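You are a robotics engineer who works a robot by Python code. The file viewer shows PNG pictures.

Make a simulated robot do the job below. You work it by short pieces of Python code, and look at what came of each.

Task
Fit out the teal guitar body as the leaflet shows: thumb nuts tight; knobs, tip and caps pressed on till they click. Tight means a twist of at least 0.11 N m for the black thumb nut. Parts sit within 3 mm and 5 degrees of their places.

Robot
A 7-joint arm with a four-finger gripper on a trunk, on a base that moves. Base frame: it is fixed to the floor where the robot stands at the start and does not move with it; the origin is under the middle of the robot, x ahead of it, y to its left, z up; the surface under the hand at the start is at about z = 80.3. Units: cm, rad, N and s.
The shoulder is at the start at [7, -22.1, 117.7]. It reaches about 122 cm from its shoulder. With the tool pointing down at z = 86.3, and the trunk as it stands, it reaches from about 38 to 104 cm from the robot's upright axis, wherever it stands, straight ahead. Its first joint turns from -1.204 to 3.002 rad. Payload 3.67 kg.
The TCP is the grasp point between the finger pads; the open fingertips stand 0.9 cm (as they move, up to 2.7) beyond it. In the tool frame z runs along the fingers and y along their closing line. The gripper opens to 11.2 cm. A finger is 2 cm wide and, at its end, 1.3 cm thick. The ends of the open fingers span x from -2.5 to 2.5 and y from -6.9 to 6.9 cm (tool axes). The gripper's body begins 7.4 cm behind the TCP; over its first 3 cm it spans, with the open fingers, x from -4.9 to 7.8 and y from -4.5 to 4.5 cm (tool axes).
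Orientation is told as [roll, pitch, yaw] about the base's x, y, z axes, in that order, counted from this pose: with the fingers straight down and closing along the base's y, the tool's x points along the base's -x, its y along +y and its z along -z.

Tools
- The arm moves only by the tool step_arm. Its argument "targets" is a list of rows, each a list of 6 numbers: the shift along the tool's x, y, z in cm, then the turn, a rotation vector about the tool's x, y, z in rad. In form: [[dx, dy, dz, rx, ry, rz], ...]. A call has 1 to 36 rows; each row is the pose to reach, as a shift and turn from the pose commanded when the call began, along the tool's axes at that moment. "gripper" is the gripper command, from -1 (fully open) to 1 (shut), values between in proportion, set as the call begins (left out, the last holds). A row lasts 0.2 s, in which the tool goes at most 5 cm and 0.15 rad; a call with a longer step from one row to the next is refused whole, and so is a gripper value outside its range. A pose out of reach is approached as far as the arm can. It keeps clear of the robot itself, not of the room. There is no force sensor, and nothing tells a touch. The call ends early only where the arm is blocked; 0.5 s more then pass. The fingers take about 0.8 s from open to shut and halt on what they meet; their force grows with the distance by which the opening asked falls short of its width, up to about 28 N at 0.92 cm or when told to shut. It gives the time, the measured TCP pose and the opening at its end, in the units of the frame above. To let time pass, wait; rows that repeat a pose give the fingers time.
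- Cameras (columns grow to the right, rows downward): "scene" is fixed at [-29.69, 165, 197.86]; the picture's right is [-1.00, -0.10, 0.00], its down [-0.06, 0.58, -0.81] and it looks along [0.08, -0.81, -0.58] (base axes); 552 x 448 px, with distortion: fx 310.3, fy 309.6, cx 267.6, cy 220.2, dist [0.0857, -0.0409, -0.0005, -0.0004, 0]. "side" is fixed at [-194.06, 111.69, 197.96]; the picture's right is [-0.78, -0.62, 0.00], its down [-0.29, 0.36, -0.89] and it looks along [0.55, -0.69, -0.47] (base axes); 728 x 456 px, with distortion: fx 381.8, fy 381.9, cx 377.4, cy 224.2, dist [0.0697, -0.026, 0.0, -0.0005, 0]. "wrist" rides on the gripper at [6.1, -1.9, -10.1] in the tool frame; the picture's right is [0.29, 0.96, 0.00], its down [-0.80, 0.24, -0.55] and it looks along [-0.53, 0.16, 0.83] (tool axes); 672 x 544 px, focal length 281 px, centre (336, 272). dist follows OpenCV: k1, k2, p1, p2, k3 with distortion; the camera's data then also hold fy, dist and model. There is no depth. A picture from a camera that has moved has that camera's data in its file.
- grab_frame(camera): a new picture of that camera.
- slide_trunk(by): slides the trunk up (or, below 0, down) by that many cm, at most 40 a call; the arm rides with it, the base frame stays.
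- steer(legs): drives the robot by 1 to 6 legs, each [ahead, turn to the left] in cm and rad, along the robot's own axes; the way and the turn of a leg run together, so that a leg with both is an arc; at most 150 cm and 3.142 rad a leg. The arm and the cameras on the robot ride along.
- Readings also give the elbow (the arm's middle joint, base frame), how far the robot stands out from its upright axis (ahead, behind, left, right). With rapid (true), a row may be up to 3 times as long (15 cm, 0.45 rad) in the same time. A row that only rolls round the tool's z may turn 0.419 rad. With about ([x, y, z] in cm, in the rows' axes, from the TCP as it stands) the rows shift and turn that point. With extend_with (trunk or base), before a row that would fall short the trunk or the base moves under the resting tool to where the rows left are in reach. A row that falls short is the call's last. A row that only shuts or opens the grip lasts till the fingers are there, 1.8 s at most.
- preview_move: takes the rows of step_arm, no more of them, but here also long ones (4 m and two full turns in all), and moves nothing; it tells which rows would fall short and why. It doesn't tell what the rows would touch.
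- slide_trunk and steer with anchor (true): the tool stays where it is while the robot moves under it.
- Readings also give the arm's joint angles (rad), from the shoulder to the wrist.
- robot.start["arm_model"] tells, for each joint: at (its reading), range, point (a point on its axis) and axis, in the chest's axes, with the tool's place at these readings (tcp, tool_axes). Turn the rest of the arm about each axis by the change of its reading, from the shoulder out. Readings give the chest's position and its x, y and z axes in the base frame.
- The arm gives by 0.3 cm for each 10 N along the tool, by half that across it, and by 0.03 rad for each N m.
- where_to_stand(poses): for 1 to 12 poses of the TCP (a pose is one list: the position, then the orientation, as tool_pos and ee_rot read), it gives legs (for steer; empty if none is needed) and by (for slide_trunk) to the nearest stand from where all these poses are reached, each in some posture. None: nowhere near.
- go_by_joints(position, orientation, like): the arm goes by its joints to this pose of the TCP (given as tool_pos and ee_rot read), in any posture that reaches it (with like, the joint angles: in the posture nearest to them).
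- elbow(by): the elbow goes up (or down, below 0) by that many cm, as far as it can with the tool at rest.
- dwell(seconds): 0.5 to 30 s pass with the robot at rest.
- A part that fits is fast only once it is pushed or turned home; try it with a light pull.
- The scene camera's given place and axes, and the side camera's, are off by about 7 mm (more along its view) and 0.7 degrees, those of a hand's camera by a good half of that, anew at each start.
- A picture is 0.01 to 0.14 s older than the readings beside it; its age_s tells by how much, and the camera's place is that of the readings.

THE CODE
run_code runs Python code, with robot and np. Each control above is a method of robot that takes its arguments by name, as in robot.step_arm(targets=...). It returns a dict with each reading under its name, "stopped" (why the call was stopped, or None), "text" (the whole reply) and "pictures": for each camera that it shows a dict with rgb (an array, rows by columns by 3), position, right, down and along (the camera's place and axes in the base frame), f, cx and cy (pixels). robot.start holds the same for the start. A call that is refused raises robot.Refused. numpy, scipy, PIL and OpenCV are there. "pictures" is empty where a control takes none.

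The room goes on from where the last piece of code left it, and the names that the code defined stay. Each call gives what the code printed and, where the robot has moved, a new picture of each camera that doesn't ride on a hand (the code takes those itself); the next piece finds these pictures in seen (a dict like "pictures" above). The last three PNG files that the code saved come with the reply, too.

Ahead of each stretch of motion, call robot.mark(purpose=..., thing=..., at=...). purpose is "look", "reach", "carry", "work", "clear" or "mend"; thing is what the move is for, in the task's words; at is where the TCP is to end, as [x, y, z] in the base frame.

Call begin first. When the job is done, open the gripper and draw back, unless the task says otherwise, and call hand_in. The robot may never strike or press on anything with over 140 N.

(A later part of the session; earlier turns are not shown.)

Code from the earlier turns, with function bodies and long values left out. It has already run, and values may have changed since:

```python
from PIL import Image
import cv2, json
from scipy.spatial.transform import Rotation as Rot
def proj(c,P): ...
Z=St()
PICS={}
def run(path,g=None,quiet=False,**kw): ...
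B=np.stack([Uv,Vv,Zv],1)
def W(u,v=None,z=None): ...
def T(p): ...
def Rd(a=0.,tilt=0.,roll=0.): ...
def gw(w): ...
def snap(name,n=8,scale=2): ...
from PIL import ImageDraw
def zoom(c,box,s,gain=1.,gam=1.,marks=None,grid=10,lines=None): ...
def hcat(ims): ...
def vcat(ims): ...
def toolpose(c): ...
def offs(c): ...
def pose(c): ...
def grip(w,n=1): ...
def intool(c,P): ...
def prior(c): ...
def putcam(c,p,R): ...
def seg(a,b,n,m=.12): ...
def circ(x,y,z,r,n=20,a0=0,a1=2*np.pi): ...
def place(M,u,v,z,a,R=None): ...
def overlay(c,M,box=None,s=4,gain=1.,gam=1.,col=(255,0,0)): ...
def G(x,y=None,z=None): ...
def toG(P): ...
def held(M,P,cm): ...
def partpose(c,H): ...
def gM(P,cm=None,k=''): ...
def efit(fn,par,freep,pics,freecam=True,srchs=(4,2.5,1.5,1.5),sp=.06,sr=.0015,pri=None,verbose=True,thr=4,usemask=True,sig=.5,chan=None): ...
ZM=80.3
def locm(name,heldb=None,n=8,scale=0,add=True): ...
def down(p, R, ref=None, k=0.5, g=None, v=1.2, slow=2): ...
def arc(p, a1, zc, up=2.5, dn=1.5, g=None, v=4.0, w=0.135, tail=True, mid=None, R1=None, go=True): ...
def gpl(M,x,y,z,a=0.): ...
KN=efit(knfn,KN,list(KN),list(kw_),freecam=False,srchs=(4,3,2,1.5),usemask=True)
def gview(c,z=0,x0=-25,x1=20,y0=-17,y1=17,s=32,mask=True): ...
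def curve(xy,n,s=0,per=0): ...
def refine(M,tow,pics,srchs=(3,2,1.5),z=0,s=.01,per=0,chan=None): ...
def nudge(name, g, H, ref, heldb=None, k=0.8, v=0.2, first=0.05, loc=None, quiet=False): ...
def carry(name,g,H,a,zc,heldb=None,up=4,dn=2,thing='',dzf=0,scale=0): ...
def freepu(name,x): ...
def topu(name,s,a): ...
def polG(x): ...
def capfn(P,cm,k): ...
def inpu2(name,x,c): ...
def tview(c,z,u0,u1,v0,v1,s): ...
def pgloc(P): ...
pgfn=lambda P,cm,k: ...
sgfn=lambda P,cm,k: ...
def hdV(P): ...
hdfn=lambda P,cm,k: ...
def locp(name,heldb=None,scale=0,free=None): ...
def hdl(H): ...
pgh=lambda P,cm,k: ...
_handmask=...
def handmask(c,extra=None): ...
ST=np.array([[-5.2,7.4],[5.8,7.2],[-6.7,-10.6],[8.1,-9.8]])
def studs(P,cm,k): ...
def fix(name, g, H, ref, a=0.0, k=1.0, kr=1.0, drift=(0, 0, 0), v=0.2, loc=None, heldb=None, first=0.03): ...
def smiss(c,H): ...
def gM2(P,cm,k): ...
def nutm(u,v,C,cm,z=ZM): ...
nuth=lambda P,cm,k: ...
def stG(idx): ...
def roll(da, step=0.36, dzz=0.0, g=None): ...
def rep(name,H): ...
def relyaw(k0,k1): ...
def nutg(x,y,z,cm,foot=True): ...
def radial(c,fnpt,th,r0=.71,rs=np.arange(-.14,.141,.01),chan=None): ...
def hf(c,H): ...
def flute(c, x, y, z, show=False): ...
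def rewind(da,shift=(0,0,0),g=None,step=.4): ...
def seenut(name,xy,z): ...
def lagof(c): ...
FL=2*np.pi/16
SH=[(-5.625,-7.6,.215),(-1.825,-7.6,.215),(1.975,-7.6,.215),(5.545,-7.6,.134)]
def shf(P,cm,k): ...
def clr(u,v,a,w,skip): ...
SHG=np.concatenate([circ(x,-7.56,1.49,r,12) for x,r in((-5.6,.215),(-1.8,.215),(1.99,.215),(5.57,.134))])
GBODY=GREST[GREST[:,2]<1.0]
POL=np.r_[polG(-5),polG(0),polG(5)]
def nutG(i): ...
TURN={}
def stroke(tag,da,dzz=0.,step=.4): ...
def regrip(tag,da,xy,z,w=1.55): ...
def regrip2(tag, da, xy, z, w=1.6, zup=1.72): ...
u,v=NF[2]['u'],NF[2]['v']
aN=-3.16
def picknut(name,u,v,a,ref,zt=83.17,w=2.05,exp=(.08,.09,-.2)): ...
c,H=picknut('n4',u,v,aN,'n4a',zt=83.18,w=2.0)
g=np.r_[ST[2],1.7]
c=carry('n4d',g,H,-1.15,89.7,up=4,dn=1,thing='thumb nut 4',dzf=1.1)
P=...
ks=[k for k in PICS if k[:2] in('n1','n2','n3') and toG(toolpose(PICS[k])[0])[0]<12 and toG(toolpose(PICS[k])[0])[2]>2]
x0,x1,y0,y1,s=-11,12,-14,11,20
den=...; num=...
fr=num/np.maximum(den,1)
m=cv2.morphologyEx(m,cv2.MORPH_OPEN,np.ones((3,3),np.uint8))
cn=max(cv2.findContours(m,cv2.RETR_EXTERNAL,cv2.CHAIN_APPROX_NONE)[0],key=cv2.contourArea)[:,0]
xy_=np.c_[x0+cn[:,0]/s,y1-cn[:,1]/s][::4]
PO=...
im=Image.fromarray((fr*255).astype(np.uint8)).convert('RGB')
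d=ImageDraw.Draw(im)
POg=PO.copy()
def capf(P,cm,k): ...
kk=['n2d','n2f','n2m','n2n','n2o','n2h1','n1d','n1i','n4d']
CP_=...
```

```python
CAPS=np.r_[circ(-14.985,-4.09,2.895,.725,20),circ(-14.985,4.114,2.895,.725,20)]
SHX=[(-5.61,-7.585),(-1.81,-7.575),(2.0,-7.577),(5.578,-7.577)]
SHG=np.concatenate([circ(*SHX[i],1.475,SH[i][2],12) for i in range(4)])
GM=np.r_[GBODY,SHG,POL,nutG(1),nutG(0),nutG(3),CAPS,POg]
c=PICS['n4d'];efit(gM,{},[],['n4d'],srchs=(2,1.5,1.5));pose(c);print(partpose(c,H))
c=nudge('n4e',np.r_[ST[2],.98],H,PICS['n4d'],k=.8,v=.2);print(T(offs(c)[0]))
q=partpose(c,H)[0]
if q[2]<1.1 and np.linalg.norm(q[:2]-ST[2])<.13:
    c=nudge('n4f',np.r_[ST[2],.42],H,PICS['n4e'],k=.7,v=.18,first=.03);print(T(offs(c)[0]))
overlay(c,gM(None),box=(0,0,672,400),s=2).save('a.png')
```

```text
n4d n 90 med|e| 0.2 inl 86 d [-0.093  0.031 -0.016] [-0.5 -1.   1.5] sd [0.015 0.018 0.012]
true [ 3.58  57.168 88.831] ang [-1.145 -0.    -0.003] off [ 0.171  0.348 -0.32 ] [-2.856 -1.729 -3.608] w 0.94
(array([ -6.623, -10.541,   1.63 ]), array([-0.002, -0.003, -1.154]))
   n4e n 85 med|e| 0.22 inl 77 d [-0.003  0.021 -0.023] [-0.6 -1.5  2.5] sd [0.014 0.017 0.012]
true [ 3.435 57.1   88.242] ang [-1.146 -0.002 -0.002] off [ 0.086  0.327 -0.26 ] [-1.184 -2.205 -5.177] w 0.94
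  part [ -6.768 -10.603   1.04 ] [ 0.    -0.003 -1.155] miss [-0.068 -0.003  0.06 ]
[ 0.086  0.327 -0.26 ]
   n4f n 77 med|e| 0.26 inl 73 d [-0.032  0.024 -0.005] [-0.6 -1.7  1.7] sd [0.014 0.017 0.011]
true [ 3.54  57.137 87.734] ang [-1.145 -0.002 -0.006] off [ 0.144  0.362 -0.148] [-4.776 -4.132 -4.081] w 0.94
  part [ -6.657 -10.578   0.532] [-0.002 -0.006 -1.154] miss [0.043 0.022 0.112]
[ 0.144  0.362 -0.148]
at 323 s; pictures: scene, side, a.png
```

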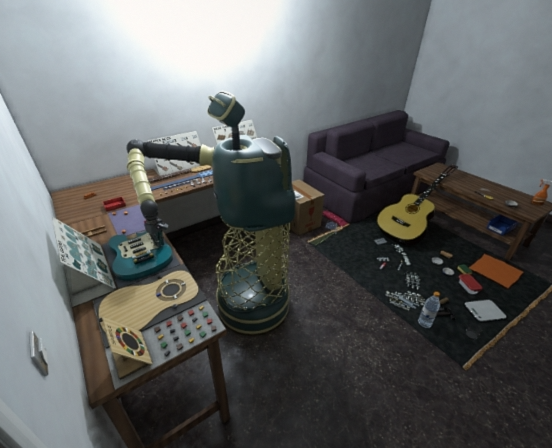

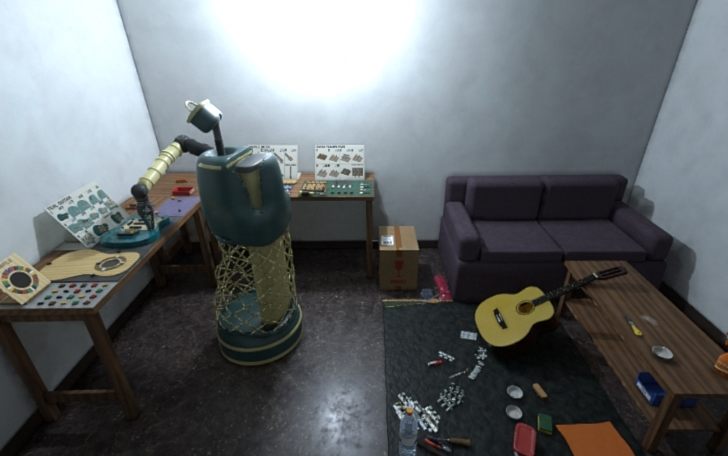

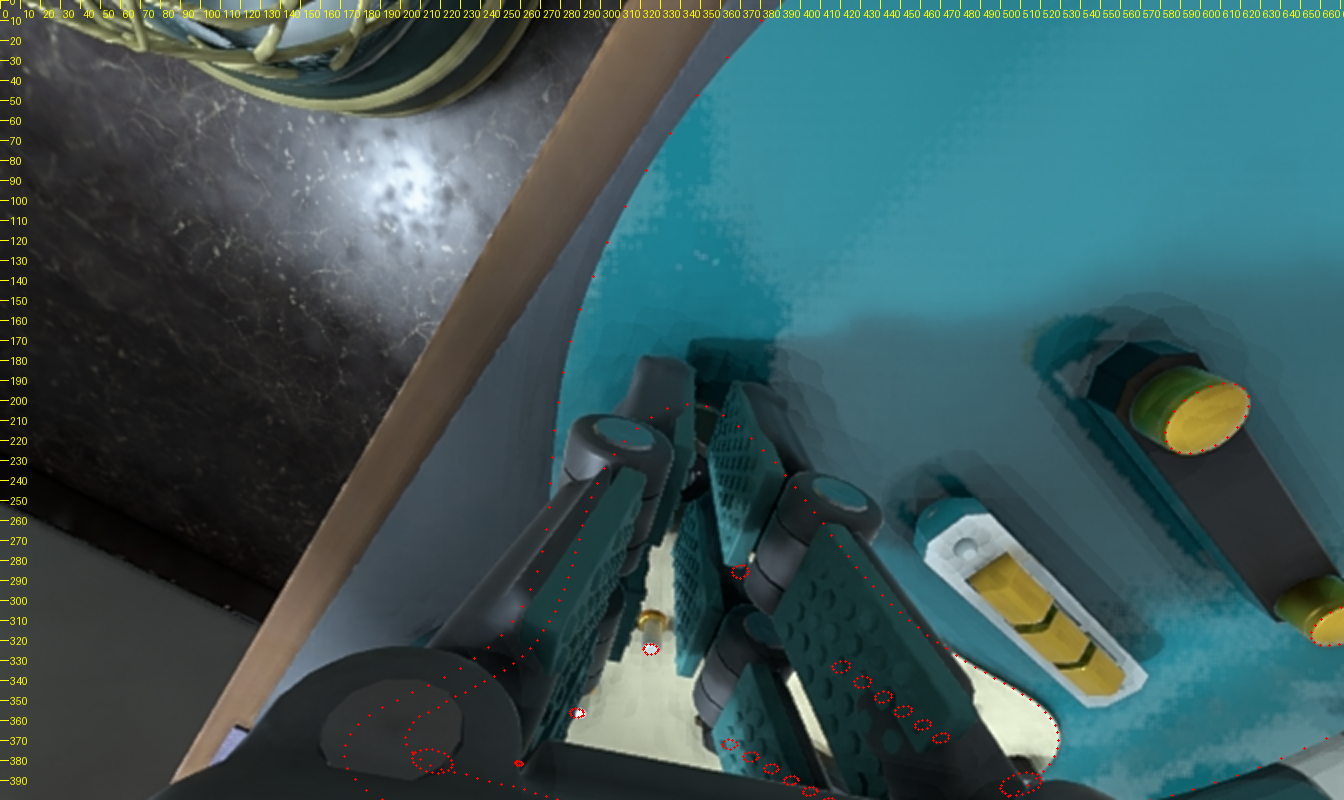

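```python
robot.mark(purpose='work',thing='thumb nut 4 (tighten)',at=list(map(float,G(*ST[2],.3-H['h']))))
print(Z.a)
c=stroke('n4g',Z.a+2.592,dzz=-.08,step=.37)
grip(1.52);c=rep('n4h',H);seenut('n4h',ST[2],.5)
p,R=toolpose(c);print('shaft in tool',intool(c,G(*SHX[0],1.3)))
overlay(c,gM(None),box=(250,130,450,300),s=5,gain=1.3,gam=.8).save('a.png')
```

```text
-1.140983840161725
   n4g n 225 med|e| 0.14 inl 217 d [ 0.003  0.032 -0.022] [-2.3  0.1  0.5] sd [0.012 0.013 0.008]
true [ 3.526 57.104 87.707] ang [-2.596 -0.006  0.   ] off [ 0.13   0.329 -0.095] [-4.905 -3.116 -4.02 ] w 0.92
  a -2.59 part [ -6.693 -10.605   0.506] lag -4.0 offz -0.095 w 0.92 j [1.758, 0.389, 1.203, 2.053, 1.59, 1.232, 0.908]
   turns 0.231
t 325.4 pos [46.82 32.97 87.45] rot [0.001, -0.006, -1.923] w 1.49 | err [ 0.307  0.236 -0.352] [-0.006  0.001 -0.004] stopped None
   n4h n 207 med|e| 0.16 inl 199 d [-0.003  0.001 -0.066] [-1.7 -0.2  0. ] sd [0.013 0.013 0.008]
true [ 3.433 57.201 87.391] ang [-2.596 -0.007  0.   ] off [ 0.037  0.426 -0.41 ] [-5.364 -3.832 -4.382] w 1.49
  a -2.59 part [ -6.783 -10.509   0.19 ] lag -4.4 offz -0.41 w 1.49 j [1.754, 0.387, 1.199, 2.049, 1.588, 1.23, 0.908]
  nut at -6.716 -10.657 flute (20.3, 0.0198, 49)
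shaft in tool [1.907 2.487 1.848]
at 325 s; pictures: scene, side, a.png
```

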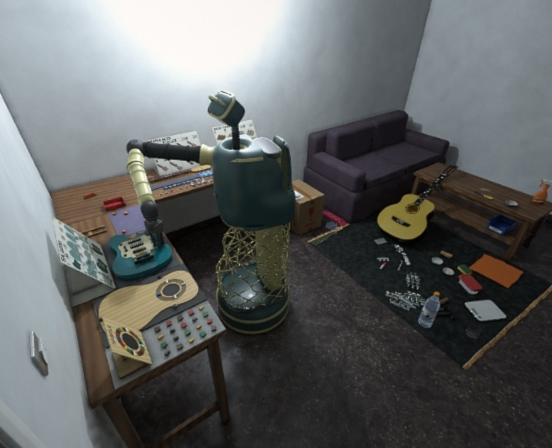

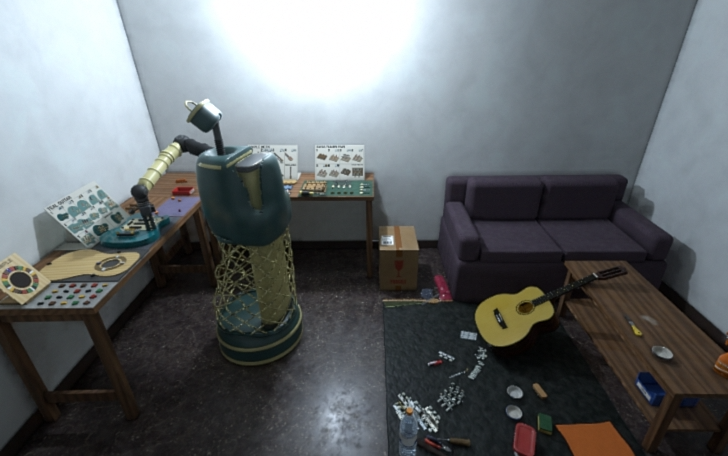

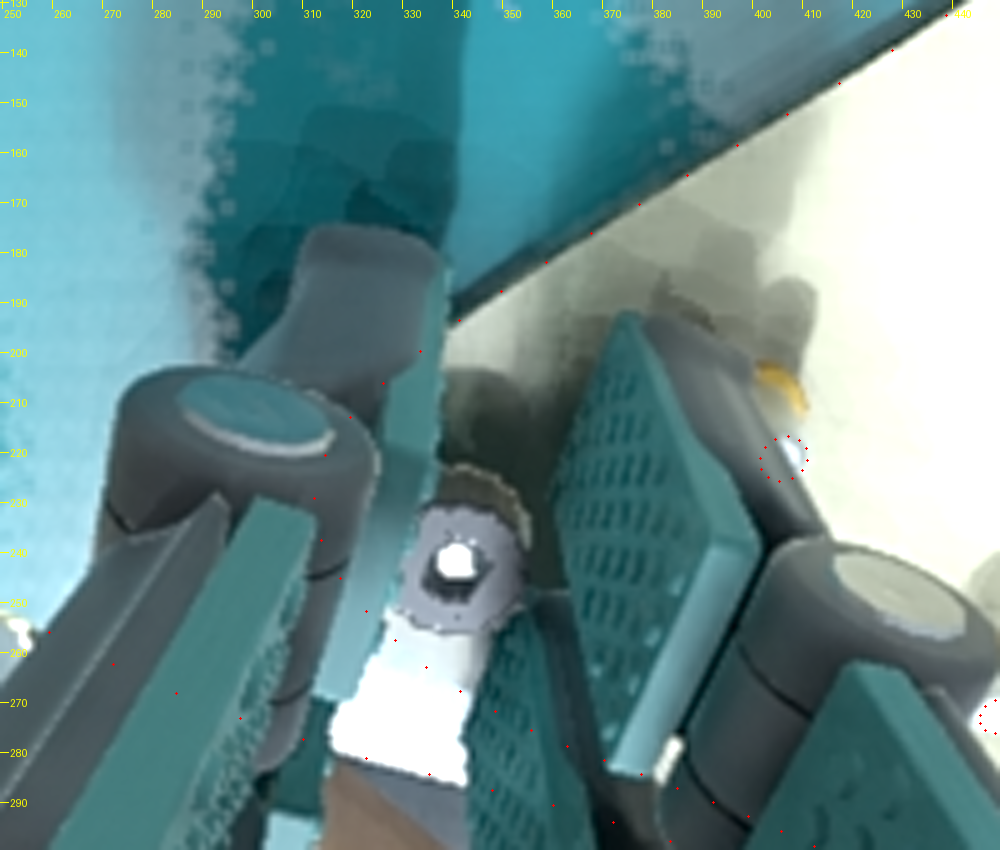

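```python
SW=1.386;xy=np.array([-6.69,-10.6])
def quietrep(name):
    c=snap(name,4,0);c['held']=[];putcam(c,*prior(c));efit(gM,{},[],[name],srchs=(5,3,1.5,1.5),verbose=False)
    q=partpose(c,H)[0];print(name,'a',round(Z.a,2),'part',q,'lag',round(lagof(c),1),'w',c['read']['width'],'turns',round(TURN['n4']/2/np.pi,2),'t',c['read']['time_s']);return c,q
def swing(da,g,shift=(0,0,0)):
    # set the grip, then roll; da > 0 is clockwise
    n=int(np.ceil(abs(da)/.36));p=Z.p+W(np.array(shift,float));R0=Z.R
    rows=[(Z.p,R0)]+([(p,R0)] if np.any(shift) else [])+[(p,R0@Rot.from_rotvec([0,0,da*(i+1)/n]).as_matrix()) for i in range(n)]
    r=run(rows,quiet=True,g=g);Z.a-=da
    if da>0: TURN['n4']+=da
    return r
ztar=lambda:max(.24,.45-.08*TURN['n4']/2/np.pi)
q=partpose(PICS['n4h'],H)[0]
rewind(SW,(.7*(xy[0]-q[0]),.7*(xy[1]-q[1]),ztar()-q[2]),step=.36);c,q=quietrep('n4o0')
for i in range(1,4):
    d=(np.r_[xy,ztar()]-q)*.6;d=d*(np.abs(d).max()>.06)
    swing(SW,1.);c,_=quietrep(f'n4c{i}')
    swing(-SW,gw(1.52),d);c,q=quietrep(f'n4o{i}')
    seenut(f'n4o{i}',ST[2],.5-.08*TURN['n4']/2/np.pi)
    if Z.last['stopped'] or np.linalg.norm(q[:2]-xy)>.2: break
hcat([zoom(PICS[k],(320,210,365,260),8,gain=2.,gam=.6) for k in['n4o0','n4c1','n4o1','n4o2','n4o3'] if k in PICS]).save('a.png')
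```

```text
n4o0 a -1.21 part [ -6.726 -10.546   0.474] lag -4.5 w 1.49 turns 0.23 t 327.3
n4c1 a -2.59 part [ -6.693 -10.609   0.417] lag -7.9 w 0.99 turns 0.45 t 329.1
n4o1 a -1.21 part [ -6.679 -10.557   0.507] lag -2.9 w 1.47 turns 0.45 t 330.8
  nut at -6.683 -10.579 flute (1.2, 0.0107, 61)
n4c2 a -2.59 part [ -6.695 -10.606   0.46 ] lag -10.1 w 0.96 turns 0.67 t 332.5
n4o2 a -1.21 part [ -6.706 -10.507   0.533] lag -1.7 w 1.54 turns 0.67 t 334.4
  nut at -6.697 -10.579 flute (21.6, 0.0105, 86)
n4c3 a -2.59 part [ -6.692 -10.602   0.47 ] lag -10.5 w 0.9 turns 0.89 t 336.1
n4o3 a -1.21 part [ -6.735 -10.586   0.308] lag -3.1 w 1.53 turns 0.89 t 337.9
  nut at -6.692 -10.587 flute (10.1, 0.0164, 42)
at 338 s; pictures: scene, side, a.png
```

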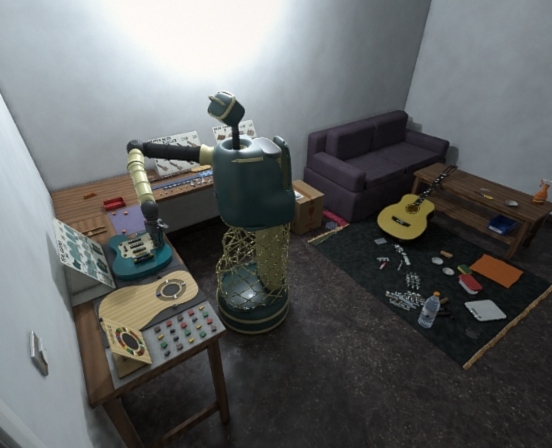

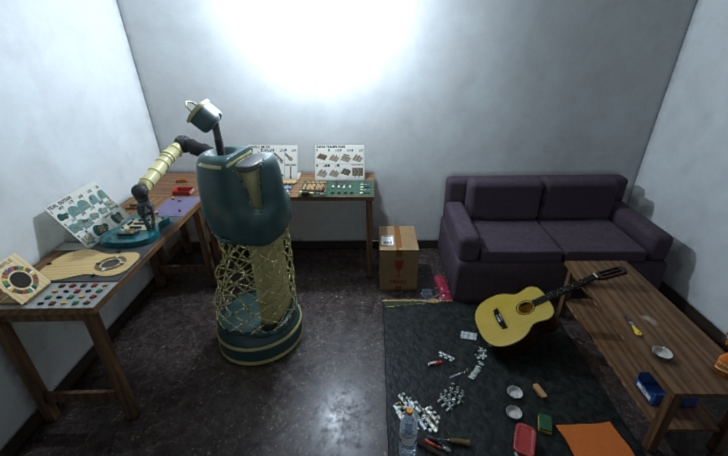

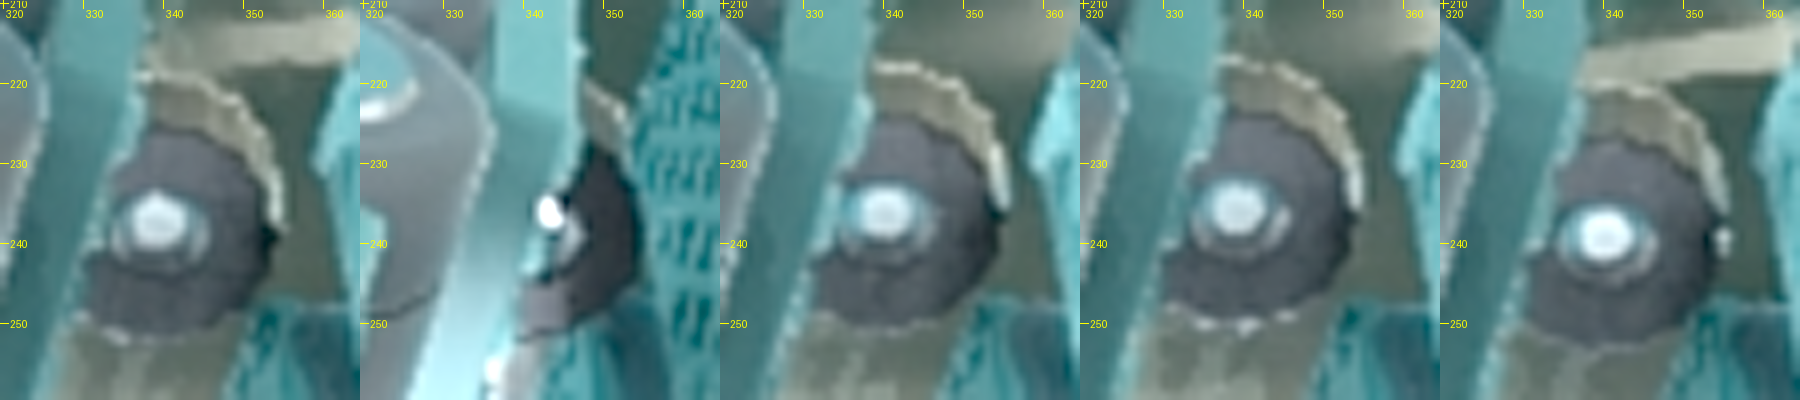

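```python
for i in range(4,13):
    d=(np.r_[xy,ztar()]-q);d=.5*d*(np.abs(d).max()>.09)
    swing(SW,1.);c,_=quietrep(f'n4c{i}')
    if lagof(c)>3 or c['read']['width']>1.04 or Z.last['stopped']: break
    swing(-SW,gw(1.52),d);c,q=quietrep(f'n4o{i}')
    seenut(f'n4o{i}',ST[2],.5-.08*TURN['n4']/2/np.pi)
    if Z.last['stopped'] or np.linalg.norm(q[:2]-xy)>.2: break
hcat([zoom(PICS[k],(320,210,365,260),7,gain=2.,gam=.6) for k in['n4o4','n4o6','n4o8','n4o10','n4o12'] if k in PICS]).save('a.png')
```

```text
n4c4 a -2.59 part [ -6.692 -10.604   0.331] lag -8.0 w 0.92 turns 1.11 t 339.6
n4o4 a -1.21 part [ -6.76  -10.636   0.427] lag -5.8 w 1.49 turns 1.11 t 341.5
  nut at -6.695 -10.575 flute (15.1, 0.0189, 62)
n4c5 a -2.59 part [ -6.686 -10.607   0.372] lag -10.4 w 0.96 turns 1.33 t 343.4
n4o5 a -1.21 part [ -6.71  -10.652   0.361] lag -2.5 w 1.56 turns 1.33 t 345.3
  nut at -6.702 -10.572 flute (19.9, 0.016, 64)
n4c6 a -2.59 part [ -6.692 -10.603   0.311] lag -5.5 w 0.97 turns 1.55 t 346.9
n4o6 a -1.21 part [ -6.589 -10.599   0.426] lag -1.2 w 1.48 turns 1.55 t 348.8
  nut at -6.702 -10.582 flute (21.2, 0.012, 68)
n4c7 a -2.59 part [ -6.69  -10.602   0.357] lag -7.1 w 0.93 turns 1.78 t 350.5
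n4o7 a -1.21 part [ -6.714 -10.579   0.333] lag 2.1 w 1.58 turns 1.78 t 352.4
  nut at -6.702 -10.573 flute (20.3, 0.0117, 60)
n4c8 a -2.59 part [ -6.69  -10.602   0.281] lag -3.2 w 0.88 turns 2.0 t 354.1
n4o8 a -1.21 part [ -6.783 -10.511   0.312] lag -0.8 w 1.52 turns 2.0 t 355.8
  nut at -6.698 -10.586 flute (13.6, 0.0212, 49)
n4c9 a -2.59 part [ -6.684 -10.592   0.293] lag -1.6 w 1.0 turns 2.22 t 357.4
n4o9 a -1.21 part [ -6.675 -10.716   0.268] lag 1.2 w 1.54 turns 2.22 t 359.3
  nut at -6.701 -10.587 flute (8.5, 0.0139, 74)
n4c10 a -2.59 part [ -6.693 -10.602   0.185] lag -4.7 w 0.96 turns 2.44 t 361.1
n4o10 a -1.21 part [ -6.768 -10.642   0.331] lag -2.9 w 1.56 turns 2.44 t 363.2
  nut at -6.703 -10.574 flute (20.8, 0.015, 61)
n4c11 a -2.59 part [ -6.693 -10.609   0.274] lag -7.5 w 0.87 turns 2.66 t 364.9
n4o11 a -1.21 part [ -6.651 -10.567   0.236] lag -2.8 w 1.53 turns 2.66 t 366.9
  nut at -6.698 -10.593 flute (12.1, 0.0194, 70)
n4c12 a -2.59 part [ -6.685 -10.606   0.179] lag -3.9 w 0.92 turns 2.88 t 368.7
n4o12 a -1.21 part [ -6.736 -10.701   0.319] lag -4.7 w 1.53 turns 2.88 t 370.4
  nut at -6.697 -10.572 flute (15.1, 0.0112, 75)
at 370 s; pictures: scene, side, a.png
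```

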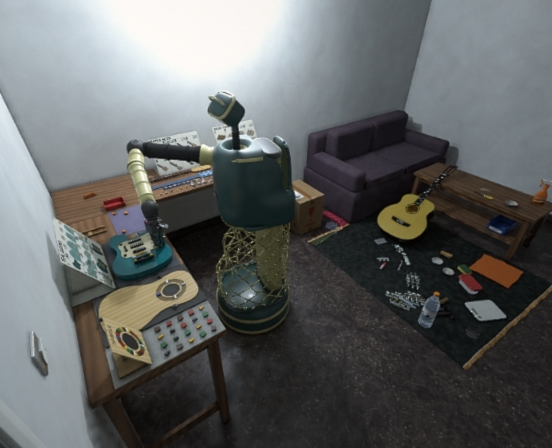

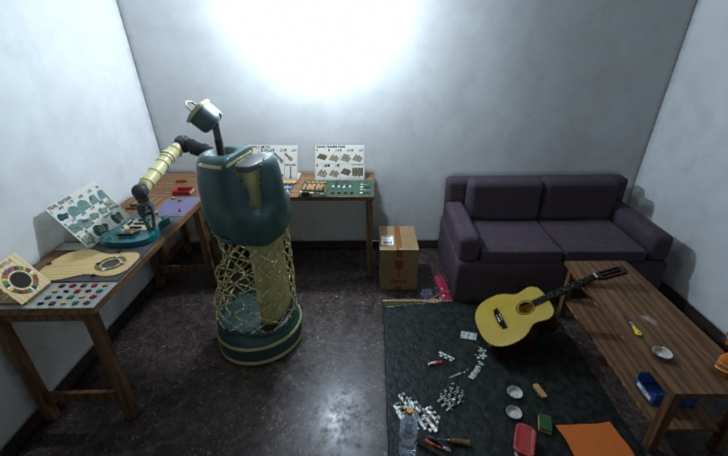

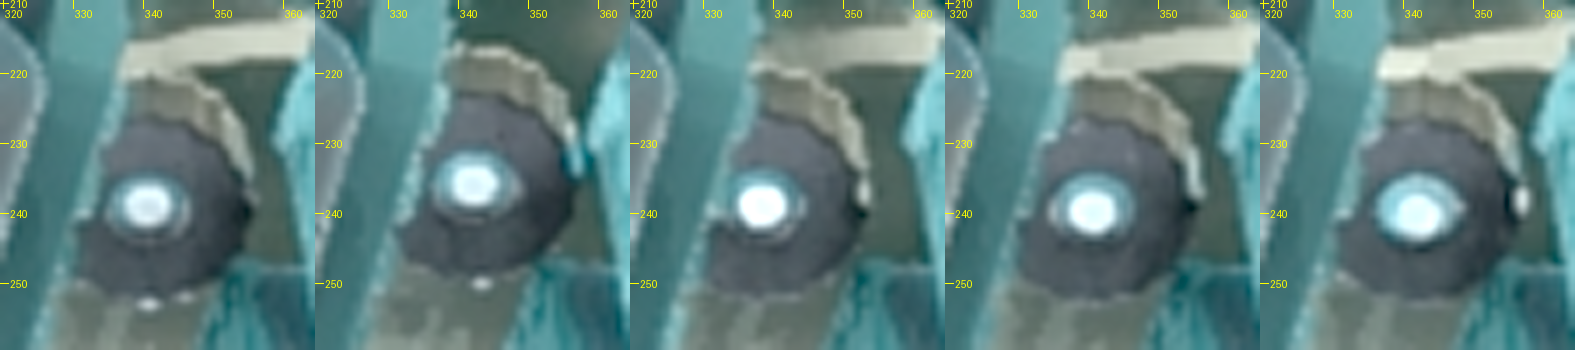

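```python
d=(np.r_[xy,ztar()]-q)*.6
run([(Z.p+W(d),Z.R)],quiet=True);run([(Z.p,Z.R)],g=1.,quiet=True);c,_=quietrep('n4p')
ks=['n4p']
for k,da in(('q',2*FL),('r',1.5*FL)):
    roll(da,step=.3);TURN['n4']+=da;c,_=quietrep('n4'+k);ks.append('n4'+k)
hcat([zoom(PICS[k],(330,215,360,255),12,gain=2.,gam=.6) for k in ks]).save('a.png')
```

```text
n4p a -1.21 part [ -6.676 -10.578   0.275] lag -5.3 w 0.99 turns 2.88 t 371.3
n4q a -1.99 part [ -6.679 -10.595   0.252] lag -8.2 w 0.93 turns 3.0 t 372.5
n4r a -2.58 part [ -6.694 -10.613   0.284] lag 3.9 w 1.0 turns 3.1 t 373.3
at 373 s; pictures: scene, side, a.png
```

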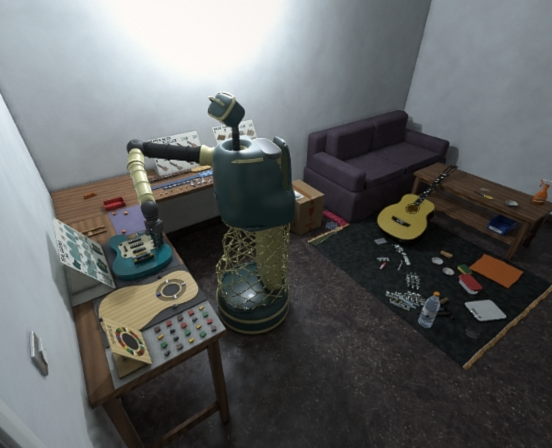

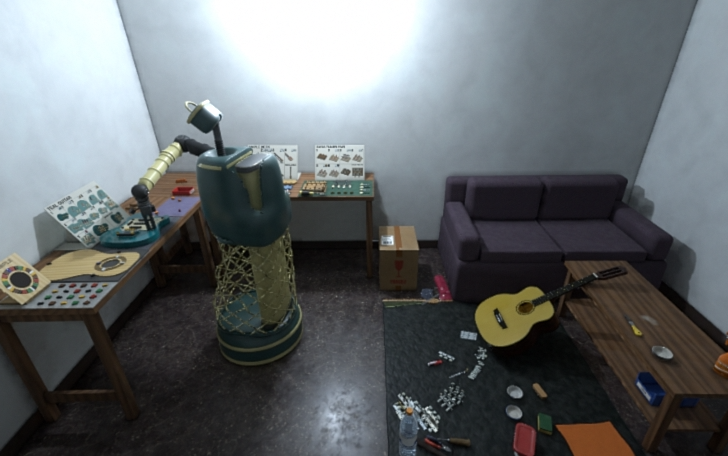

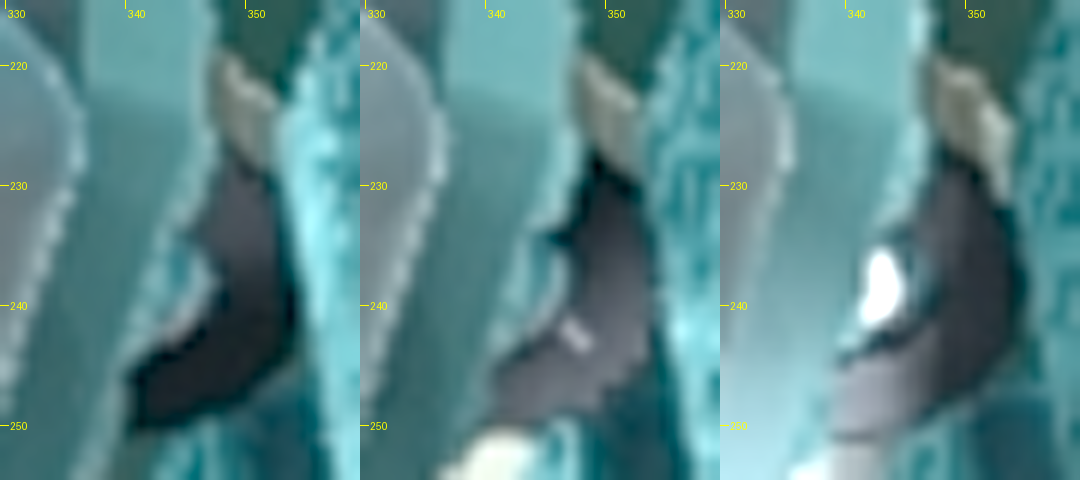

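```python
robot.mark(purpose='clear',thing='thumb nut 4',at=list(map(float,Z.p+[0,0,3])))
grip(1.52);c,q=quietrep('n4s');print('spring-back',relyaw('n4r','n4s'));seenut('n4s',ST[2],.26)
# knobs and the red tip in earlier pictures
def views(u,v,z,n=6,m=30):
    L=[]
    for k,cc in PICS.items():
        if 'f32' not in cc or 'd' not in cc: continue
        P=W(u,v,z);d=(P-cc['position'])@cc['along']
        if d<3: continue
        uv=proj(cc,P)
        if m<uv[0]<672-m and m<uv[1]<544-m and _handmask(cc)[int(uv[1]),int(uv[0])]==0: L.append((d,k,uv))
    L.sort(key=lambda t:t[0]);return L[:n]
ims=[]
for (u,v) in[(KN['u1'],KN['v1']),(KN['u2'],KN['v2']),(KN['u3'],KN['v3']),(37.5,56.67)]:
    L=views(u,v,ZM+.8,6,40);print([(k,round(d,1)) for d,k,uv in L])
    ims.append(hcat([zoom(PICS[k],(int(uv[0])-40,int(uv[1])-40,int(uv[0])+40,int(uv[1])+40),3.3,grid=0) for d,k,uv in L]))
vcat(ims).save('a.png')
```

```text
t 374.1 pos [46.65 32.78 87.52] rot [0.0, -0.001, -1.914] w 1.51 | err [ 0.117  0.145 -0.335] [-0.001  0.    -0.007] stopped None
n4s a -2.58 part [ -6.658 -10.594   0.252] lag -6.3 w 1.51 turns 3.1 t 374.1
spring-back (array([ 0.034,  0.02 , -0.032]), array([  0. ,  -0.5, -10.2]))
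  nut at -6.703 -10.65 flute (2.1, 0.0273, 16)
[('p1c', np.float64(11.3)), ('p1a', np.float64(12.9)), ('tpa', np.float64(13.8)), ('c1b', np.float64(15.6)), ('n1b', np.float64(16.7)), ('n1c', np.float64(16.8))]
[('n2c', np.float64(10.1)), ('n2b', np.float64(10.1)), ('n2a', np.float64(11.2)), ('n4b', np.float64(11.4)), ('n4c', np.float64(11.5)), ('n4a', np.float64(13.0))]
[('cpc', np.float64(16.6)), ('cpb', np.float64(16.6)), ('n1b', np.float64(17.3)), ('n1c', np.float64(17.4)), ('cpa', np.float64(18.2)), ('p3c', np.float64(18.7))]
[('tpc', np.float64(10.3)), ('tpb', np.float64(10.3)), ('br3', np.float64(11.3)), ('br4', np.float64(11.4)), ('p2c', np.float64(11.8)), ('tpa', np.float64(12.4))]
at 374 s; pictures: scene, side, a.png
```

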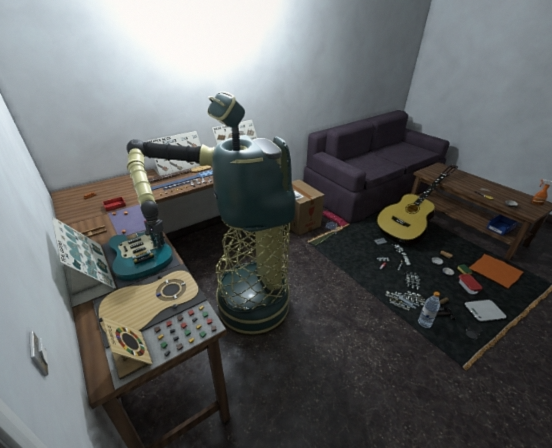

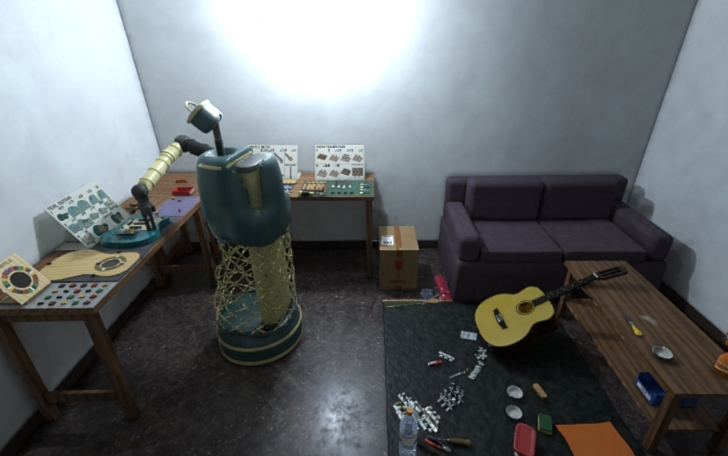

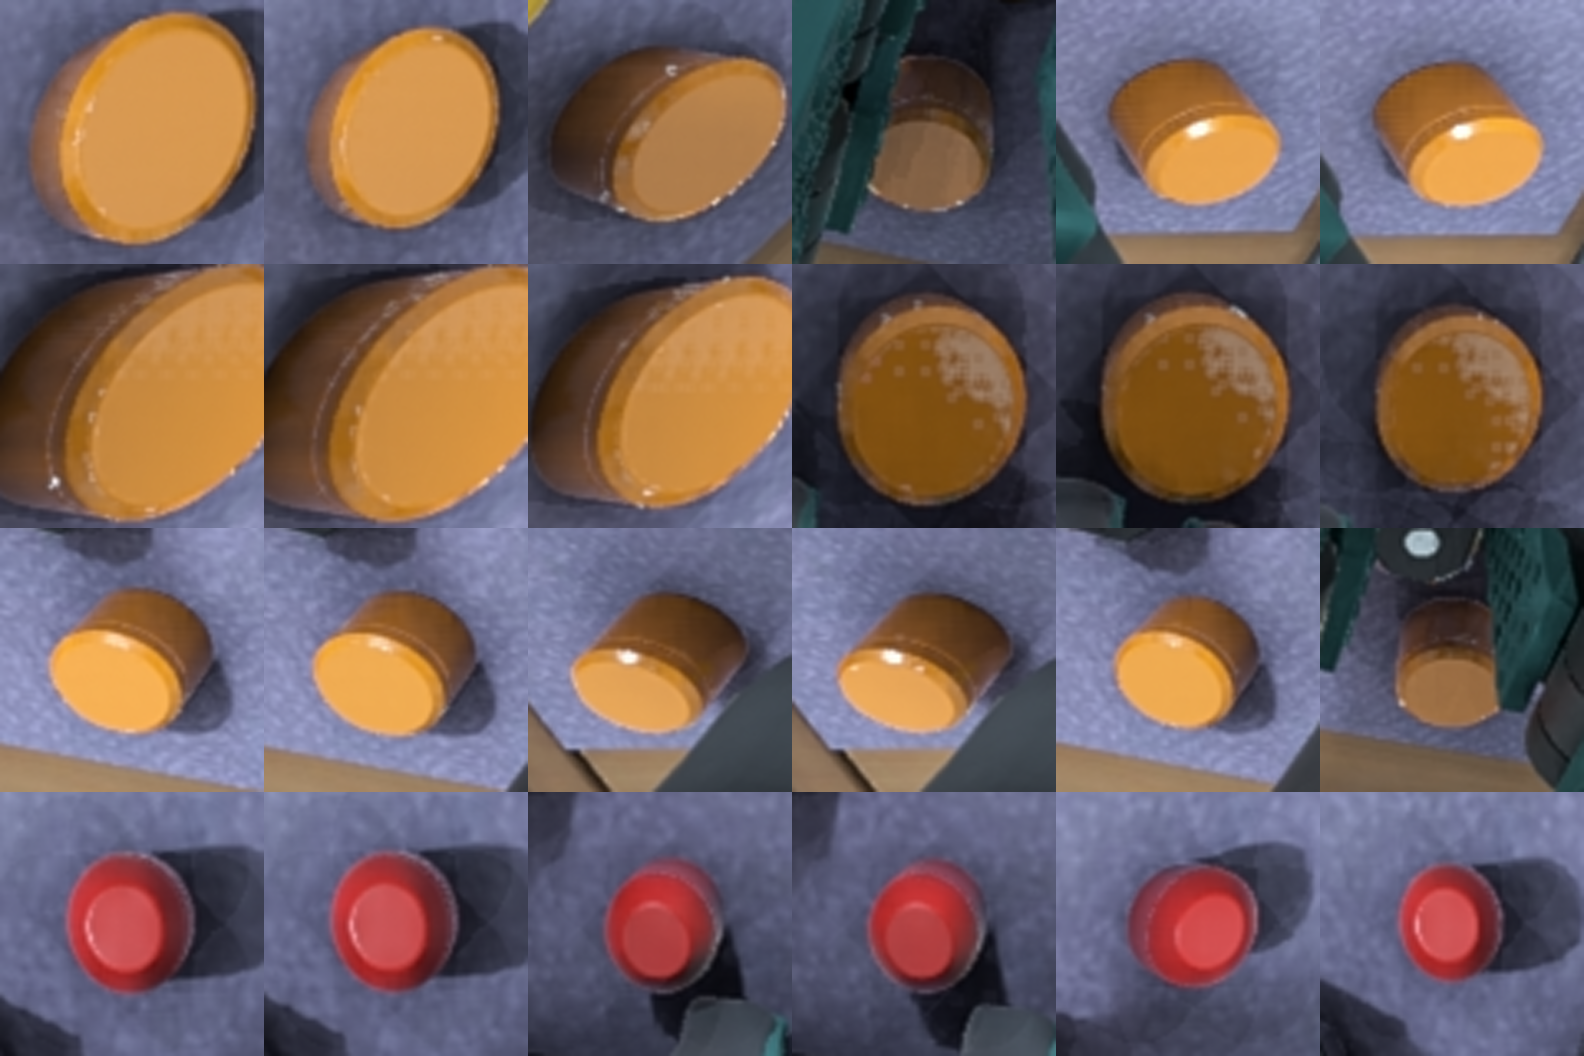

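```python
def shp(P,cm,u,v):
    d=T(cm['position'])[:2]-[u,v];ph=np.arctan2(d[1],d[0]);L=np.linalg.norm(d);al=np.arccos(np.clip(P['r']/max(L,P['r']*1.01),0,1))
    M=[circ(u,v,ZM+P['h'],P['rt'],20),circ(u,v,ZM+P['hs'],P['r'],10,ph-1.3,ph+1.3),circ(u,v,ZM,P['r'],10,ph-al*.85,ph+al*.85)]
    for s in(-1,1):
        e=np.array([np.cos(ph+s*al),np.sin(ph+s*al)]);M.append(seg(np.r_[[u,v]+P['r']*e,ZM],np.r_[[u,v]+P['r']*e,ZM+P['hs']],5,.15))
    M=np.concatenate(M);return np.c_[M[:,:3]@B.T,M[:,3:]@B.T]
KF={};ims=[]
for i,ks in((1,['p1c','p1a','tpa','n1b','n1c']),(2,['n2c','n2a','n4b','n4a','n1b']),(3,['cpc','cpa','n1b','n4a','n2a'])):
    P=dict(u=KN[f'u{i}'],v=KN[f'v{i}'],r=1.08,rt=.92,h=1.55,hs=1.38)
    P=efit(lambda P,cm,k:shp(P,cm,P['u'],P['v']),P,list(P),ks,freecam=False,srchs=(2.5,1.5,1.5),usemask=True,verbose=False,pri={k:.1 for k in P});KF[i]=P;print(i,{k:round(x,3) for k,x in P.items()})
    ims.append(hcat([overlay(PICS[k],shp(P,PICS[k],P['u'],P['v']),s=3) for k in ks[:4]]))
L=views(37.5,56.67,ZM+.8,30,25);print([(k,round(d,1),round(float(np.linalg.norm(T(PICS[k]['position'])[:2]-[37.5,56.67])),1)) for d,k,uv in L])
vcat(ims).save('a.png')
```

```text
1 {'u': 34.137, 'v': 70.483, 'r': 1.091, 'rt': 0.938, 'h': 1.603, 'hs': 1.437}
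2 {'u': 55.284, 'v': 64.631, 'r': 1.096, 'rt': 0.946, 'h': 1.613, 'hs': 1.449}
3 {'u': 58.852, 'v': 71.059, 'r': 1.088, 'rt': 0.949, 'h': 1.599, 'hs': 1.434}
[('tpc', np.float64(10.3), 1.3), ('tpb', np.float64(10.3), 1.3), ('n1a', np.float64(10.5), 7.5), ('p1c', np.float64(10.6), 9.7), ('br3', np.float64(11.3), 2.9), ('br4', np.float64(11.4), 2.9), ('p2c', np.float64(11.8), 3.8), ('p1a', np.float64(12.3), 9.7), ('tpa', np.float64(12.4), 1.2), ('br2', np.float64(12.8), 3.2), ('p2a', np.float64(13.4), 3.9), ('n3m2', np.float64(17.2), 20.0), ('n3m3', np.float64(17.3), 20.1), ('br1', np.float64(17.3), 3.6), ('n3m1', np.float64(18.3), 20.0), ('n3n', np.float64(21.2), 22.5), ('n3g', np.float64(23.2), 23.5), ('n1D', np.float64(25.1), 31.8), ('n1v', np.float64(27.3), 32.9), ('n1p', np.float64(27.3), 32.8), ('mat1', np.float64(27.3), 9.0), ('n1i', np.float64(27.4), 32.8), ('n2p', np.float64(31.0), 41.8)]
at 374 s; pictures: a.png
```

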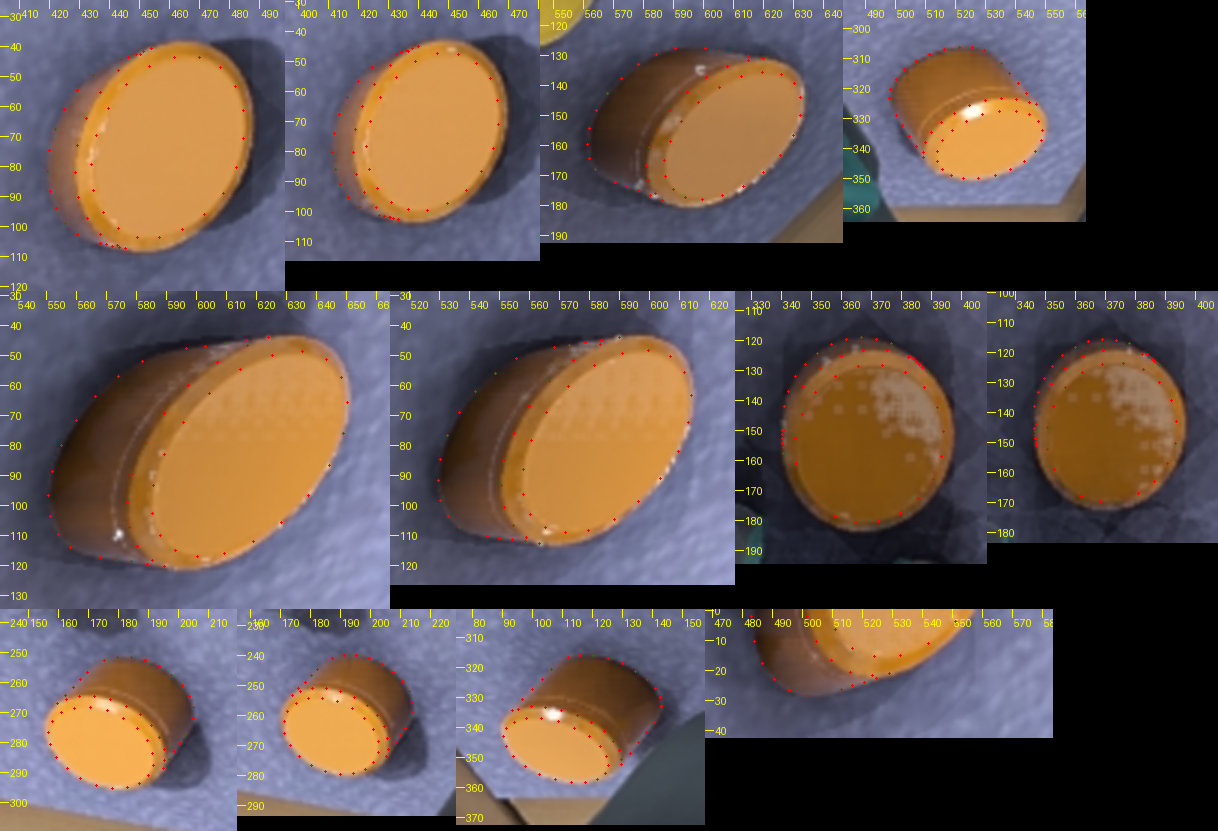

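```python
KC=dict(r=1.092,rt=.945,h=1.605,hs=1.44)
def knobtop(u,v): return place(circ(0,0,KC['h'],KC['rt'],24),u,v,ZM,0)
def reachknob(name,i,a,thing,zc=89.7):
    u,v=KF[i]['u'],KF[i]['v']
    robot.mark(purpose='reach',thing=thing,at=list(map(float,W(u,v,83.45))))
    arc((u-.07,v-.08,86.0),a,zc,up=2.6,dn=1.6)
    c=locm(name+'a')
    Q=efit(lambda P,cm,k:shp(KC,cm,P['u'],P['v']),dict(u=u,v=v),['u','v'],[name+'a'],freecam=False,srchs=(2,1.5),pri=dict(u=.05,v=.05))
    im=overlay(c,shp(KC,c,u,v),box=(280,160,400,280),s=6)
    return c,Q,im
c,Q,im=reachknob('k1',1,-1.4,'knob 1');im.save('a.png')
```

```text
t 376.9 pos [76.74 17.22 85.75] rot [0.006, -0.005, -0.736] w 1.51 | err [ 0.453 -0.026 -0.25 ] [ 0.001 -0.008 -0.009] stopped None
   mat n 700 med 0.08 d [ 0.012 -0.074  0.054] [-2.3 -1.2  0.1] sd [0.004 0.002 0.004]
true [34.342 70.599 85.841] ang [-1.408 -0.005  0.003] off [ 0.275  0.196 -0.159] [ 4.16  -3.913 -8.475] w 1.51
u=34.141(0.010) v=70.523(0.015)
   k1a n 21 med|e| 0.23 inl 18
at 377 s; pictures: scene, side, a.png
```

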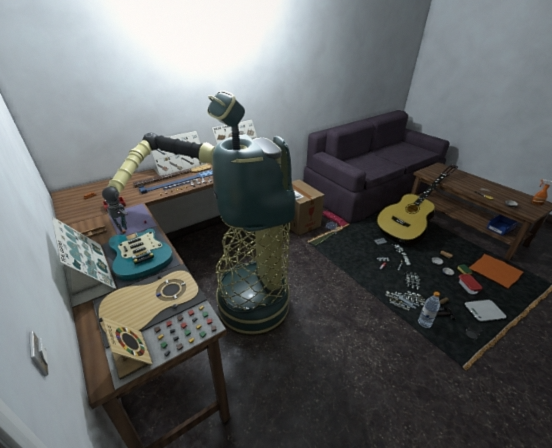

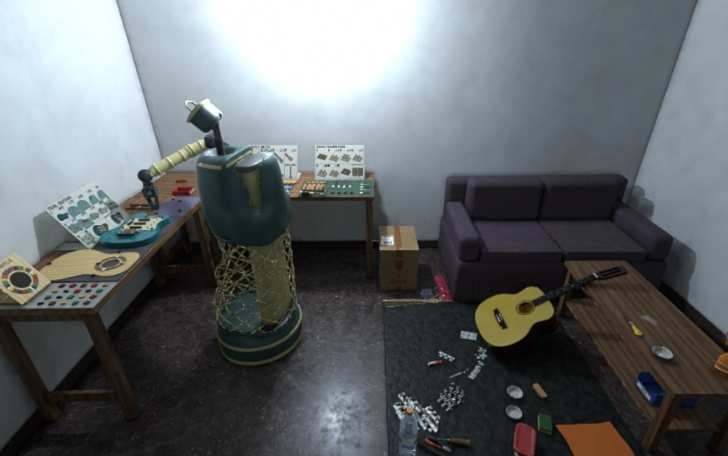

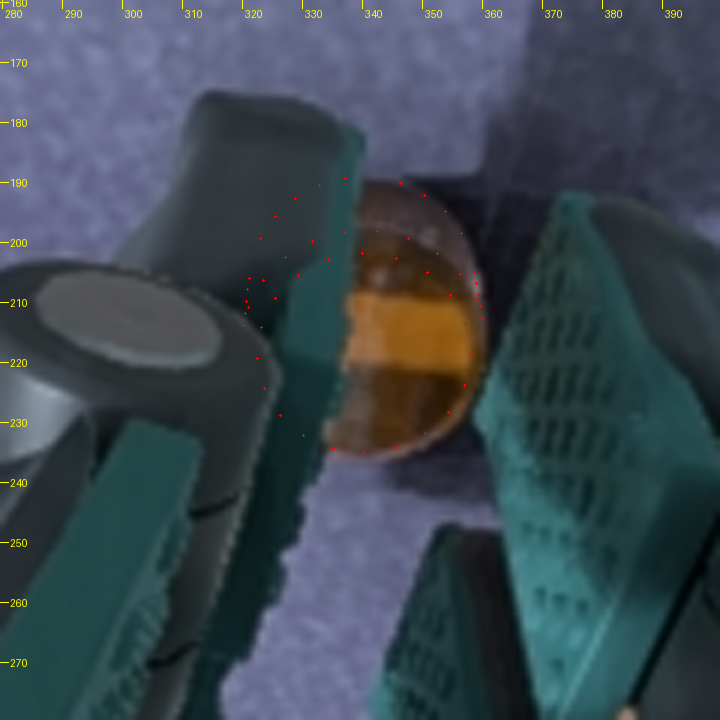

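```python
def knobh(P,cm,k=0):
    return held(np.r_[circ(0,0,KC['h'],KC['rt'],24),circ(0,0,KC['hs'],KC['r'],8,np.pi/2-.9,np.pi/2+.9)*[1,-1,1,1,-1,1],circ(0,0,0,KC['r'],8,np.pi/2-.9,np.pi/2+.9)*[1,-1,1,1,-1,1]],P,cm)
u,v=KF[1]['u'],KF[1]['v']
c,H=picknut('k1',u,v,-1.4,'k1a',zt=83.55,w=2.95,exp=(.16,.15,-.18))
if H:
    H2=efit(knobh,H,['x','y'],['k1c'],freecam=False,srchs=(2,1.5),usemask=True)
    overlay(c,knobh(H,c),box=(300,195,385,280),s=9,gain=1.5,gam=.7).save('a.png')
```

```text
t 378.4 pos [76.45 17.42 83.6 ] rot [0.006, -0.005, -0.736] w 2.92 | err [ 0.322  0.12  -0.121] [ 0.001 -0.008 -0.009] stopped None
   mat n 584 med 0.08 d [ 0.05  -0.093  0.039] [-0.9 -0.   0. ] sd [0.004 0.002 0.003]
true [34.045 70.48  83.58 ] ang [-1.409 -0.005  0.004] off [ 0.12   0.168 -0.14 ] [ 4.498 -4.198 -8.716] w 2.92
in tool [-0.075 -0.025  3.281]
t 379.0 pos [76.48 17.38 83.6 ] rot [0.006, -0.004, -0.736] w 1.94 | err [ 0.352  0.08  -0.121] [ 0.002 -0.007 -0.009] stopped None
   mat n 569 med 0.07 d [ 0.046 -0.093  0.034] [-0.8 -0.1  0. ] sd [0.004 0.002 0.003]
true [34.098 70.482 83.58 ] ang [-1.409 -0.004  0.004] off [ 0.172  0.17  -0.141] [ 4.669 -3.556 -8.729] w 1.94
{'x': 0.015, 'y': 0.0, 'h': np.float64(-3.2799649623711105), 'rx': 0, 'ry': 0, 'rz': 0}
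x=-0.001(0.020) y=-0.082(0.008)
   k1c n 17 med|e| 0.19 inl 13
at 379 s; pictures: scene, side, a.png
```

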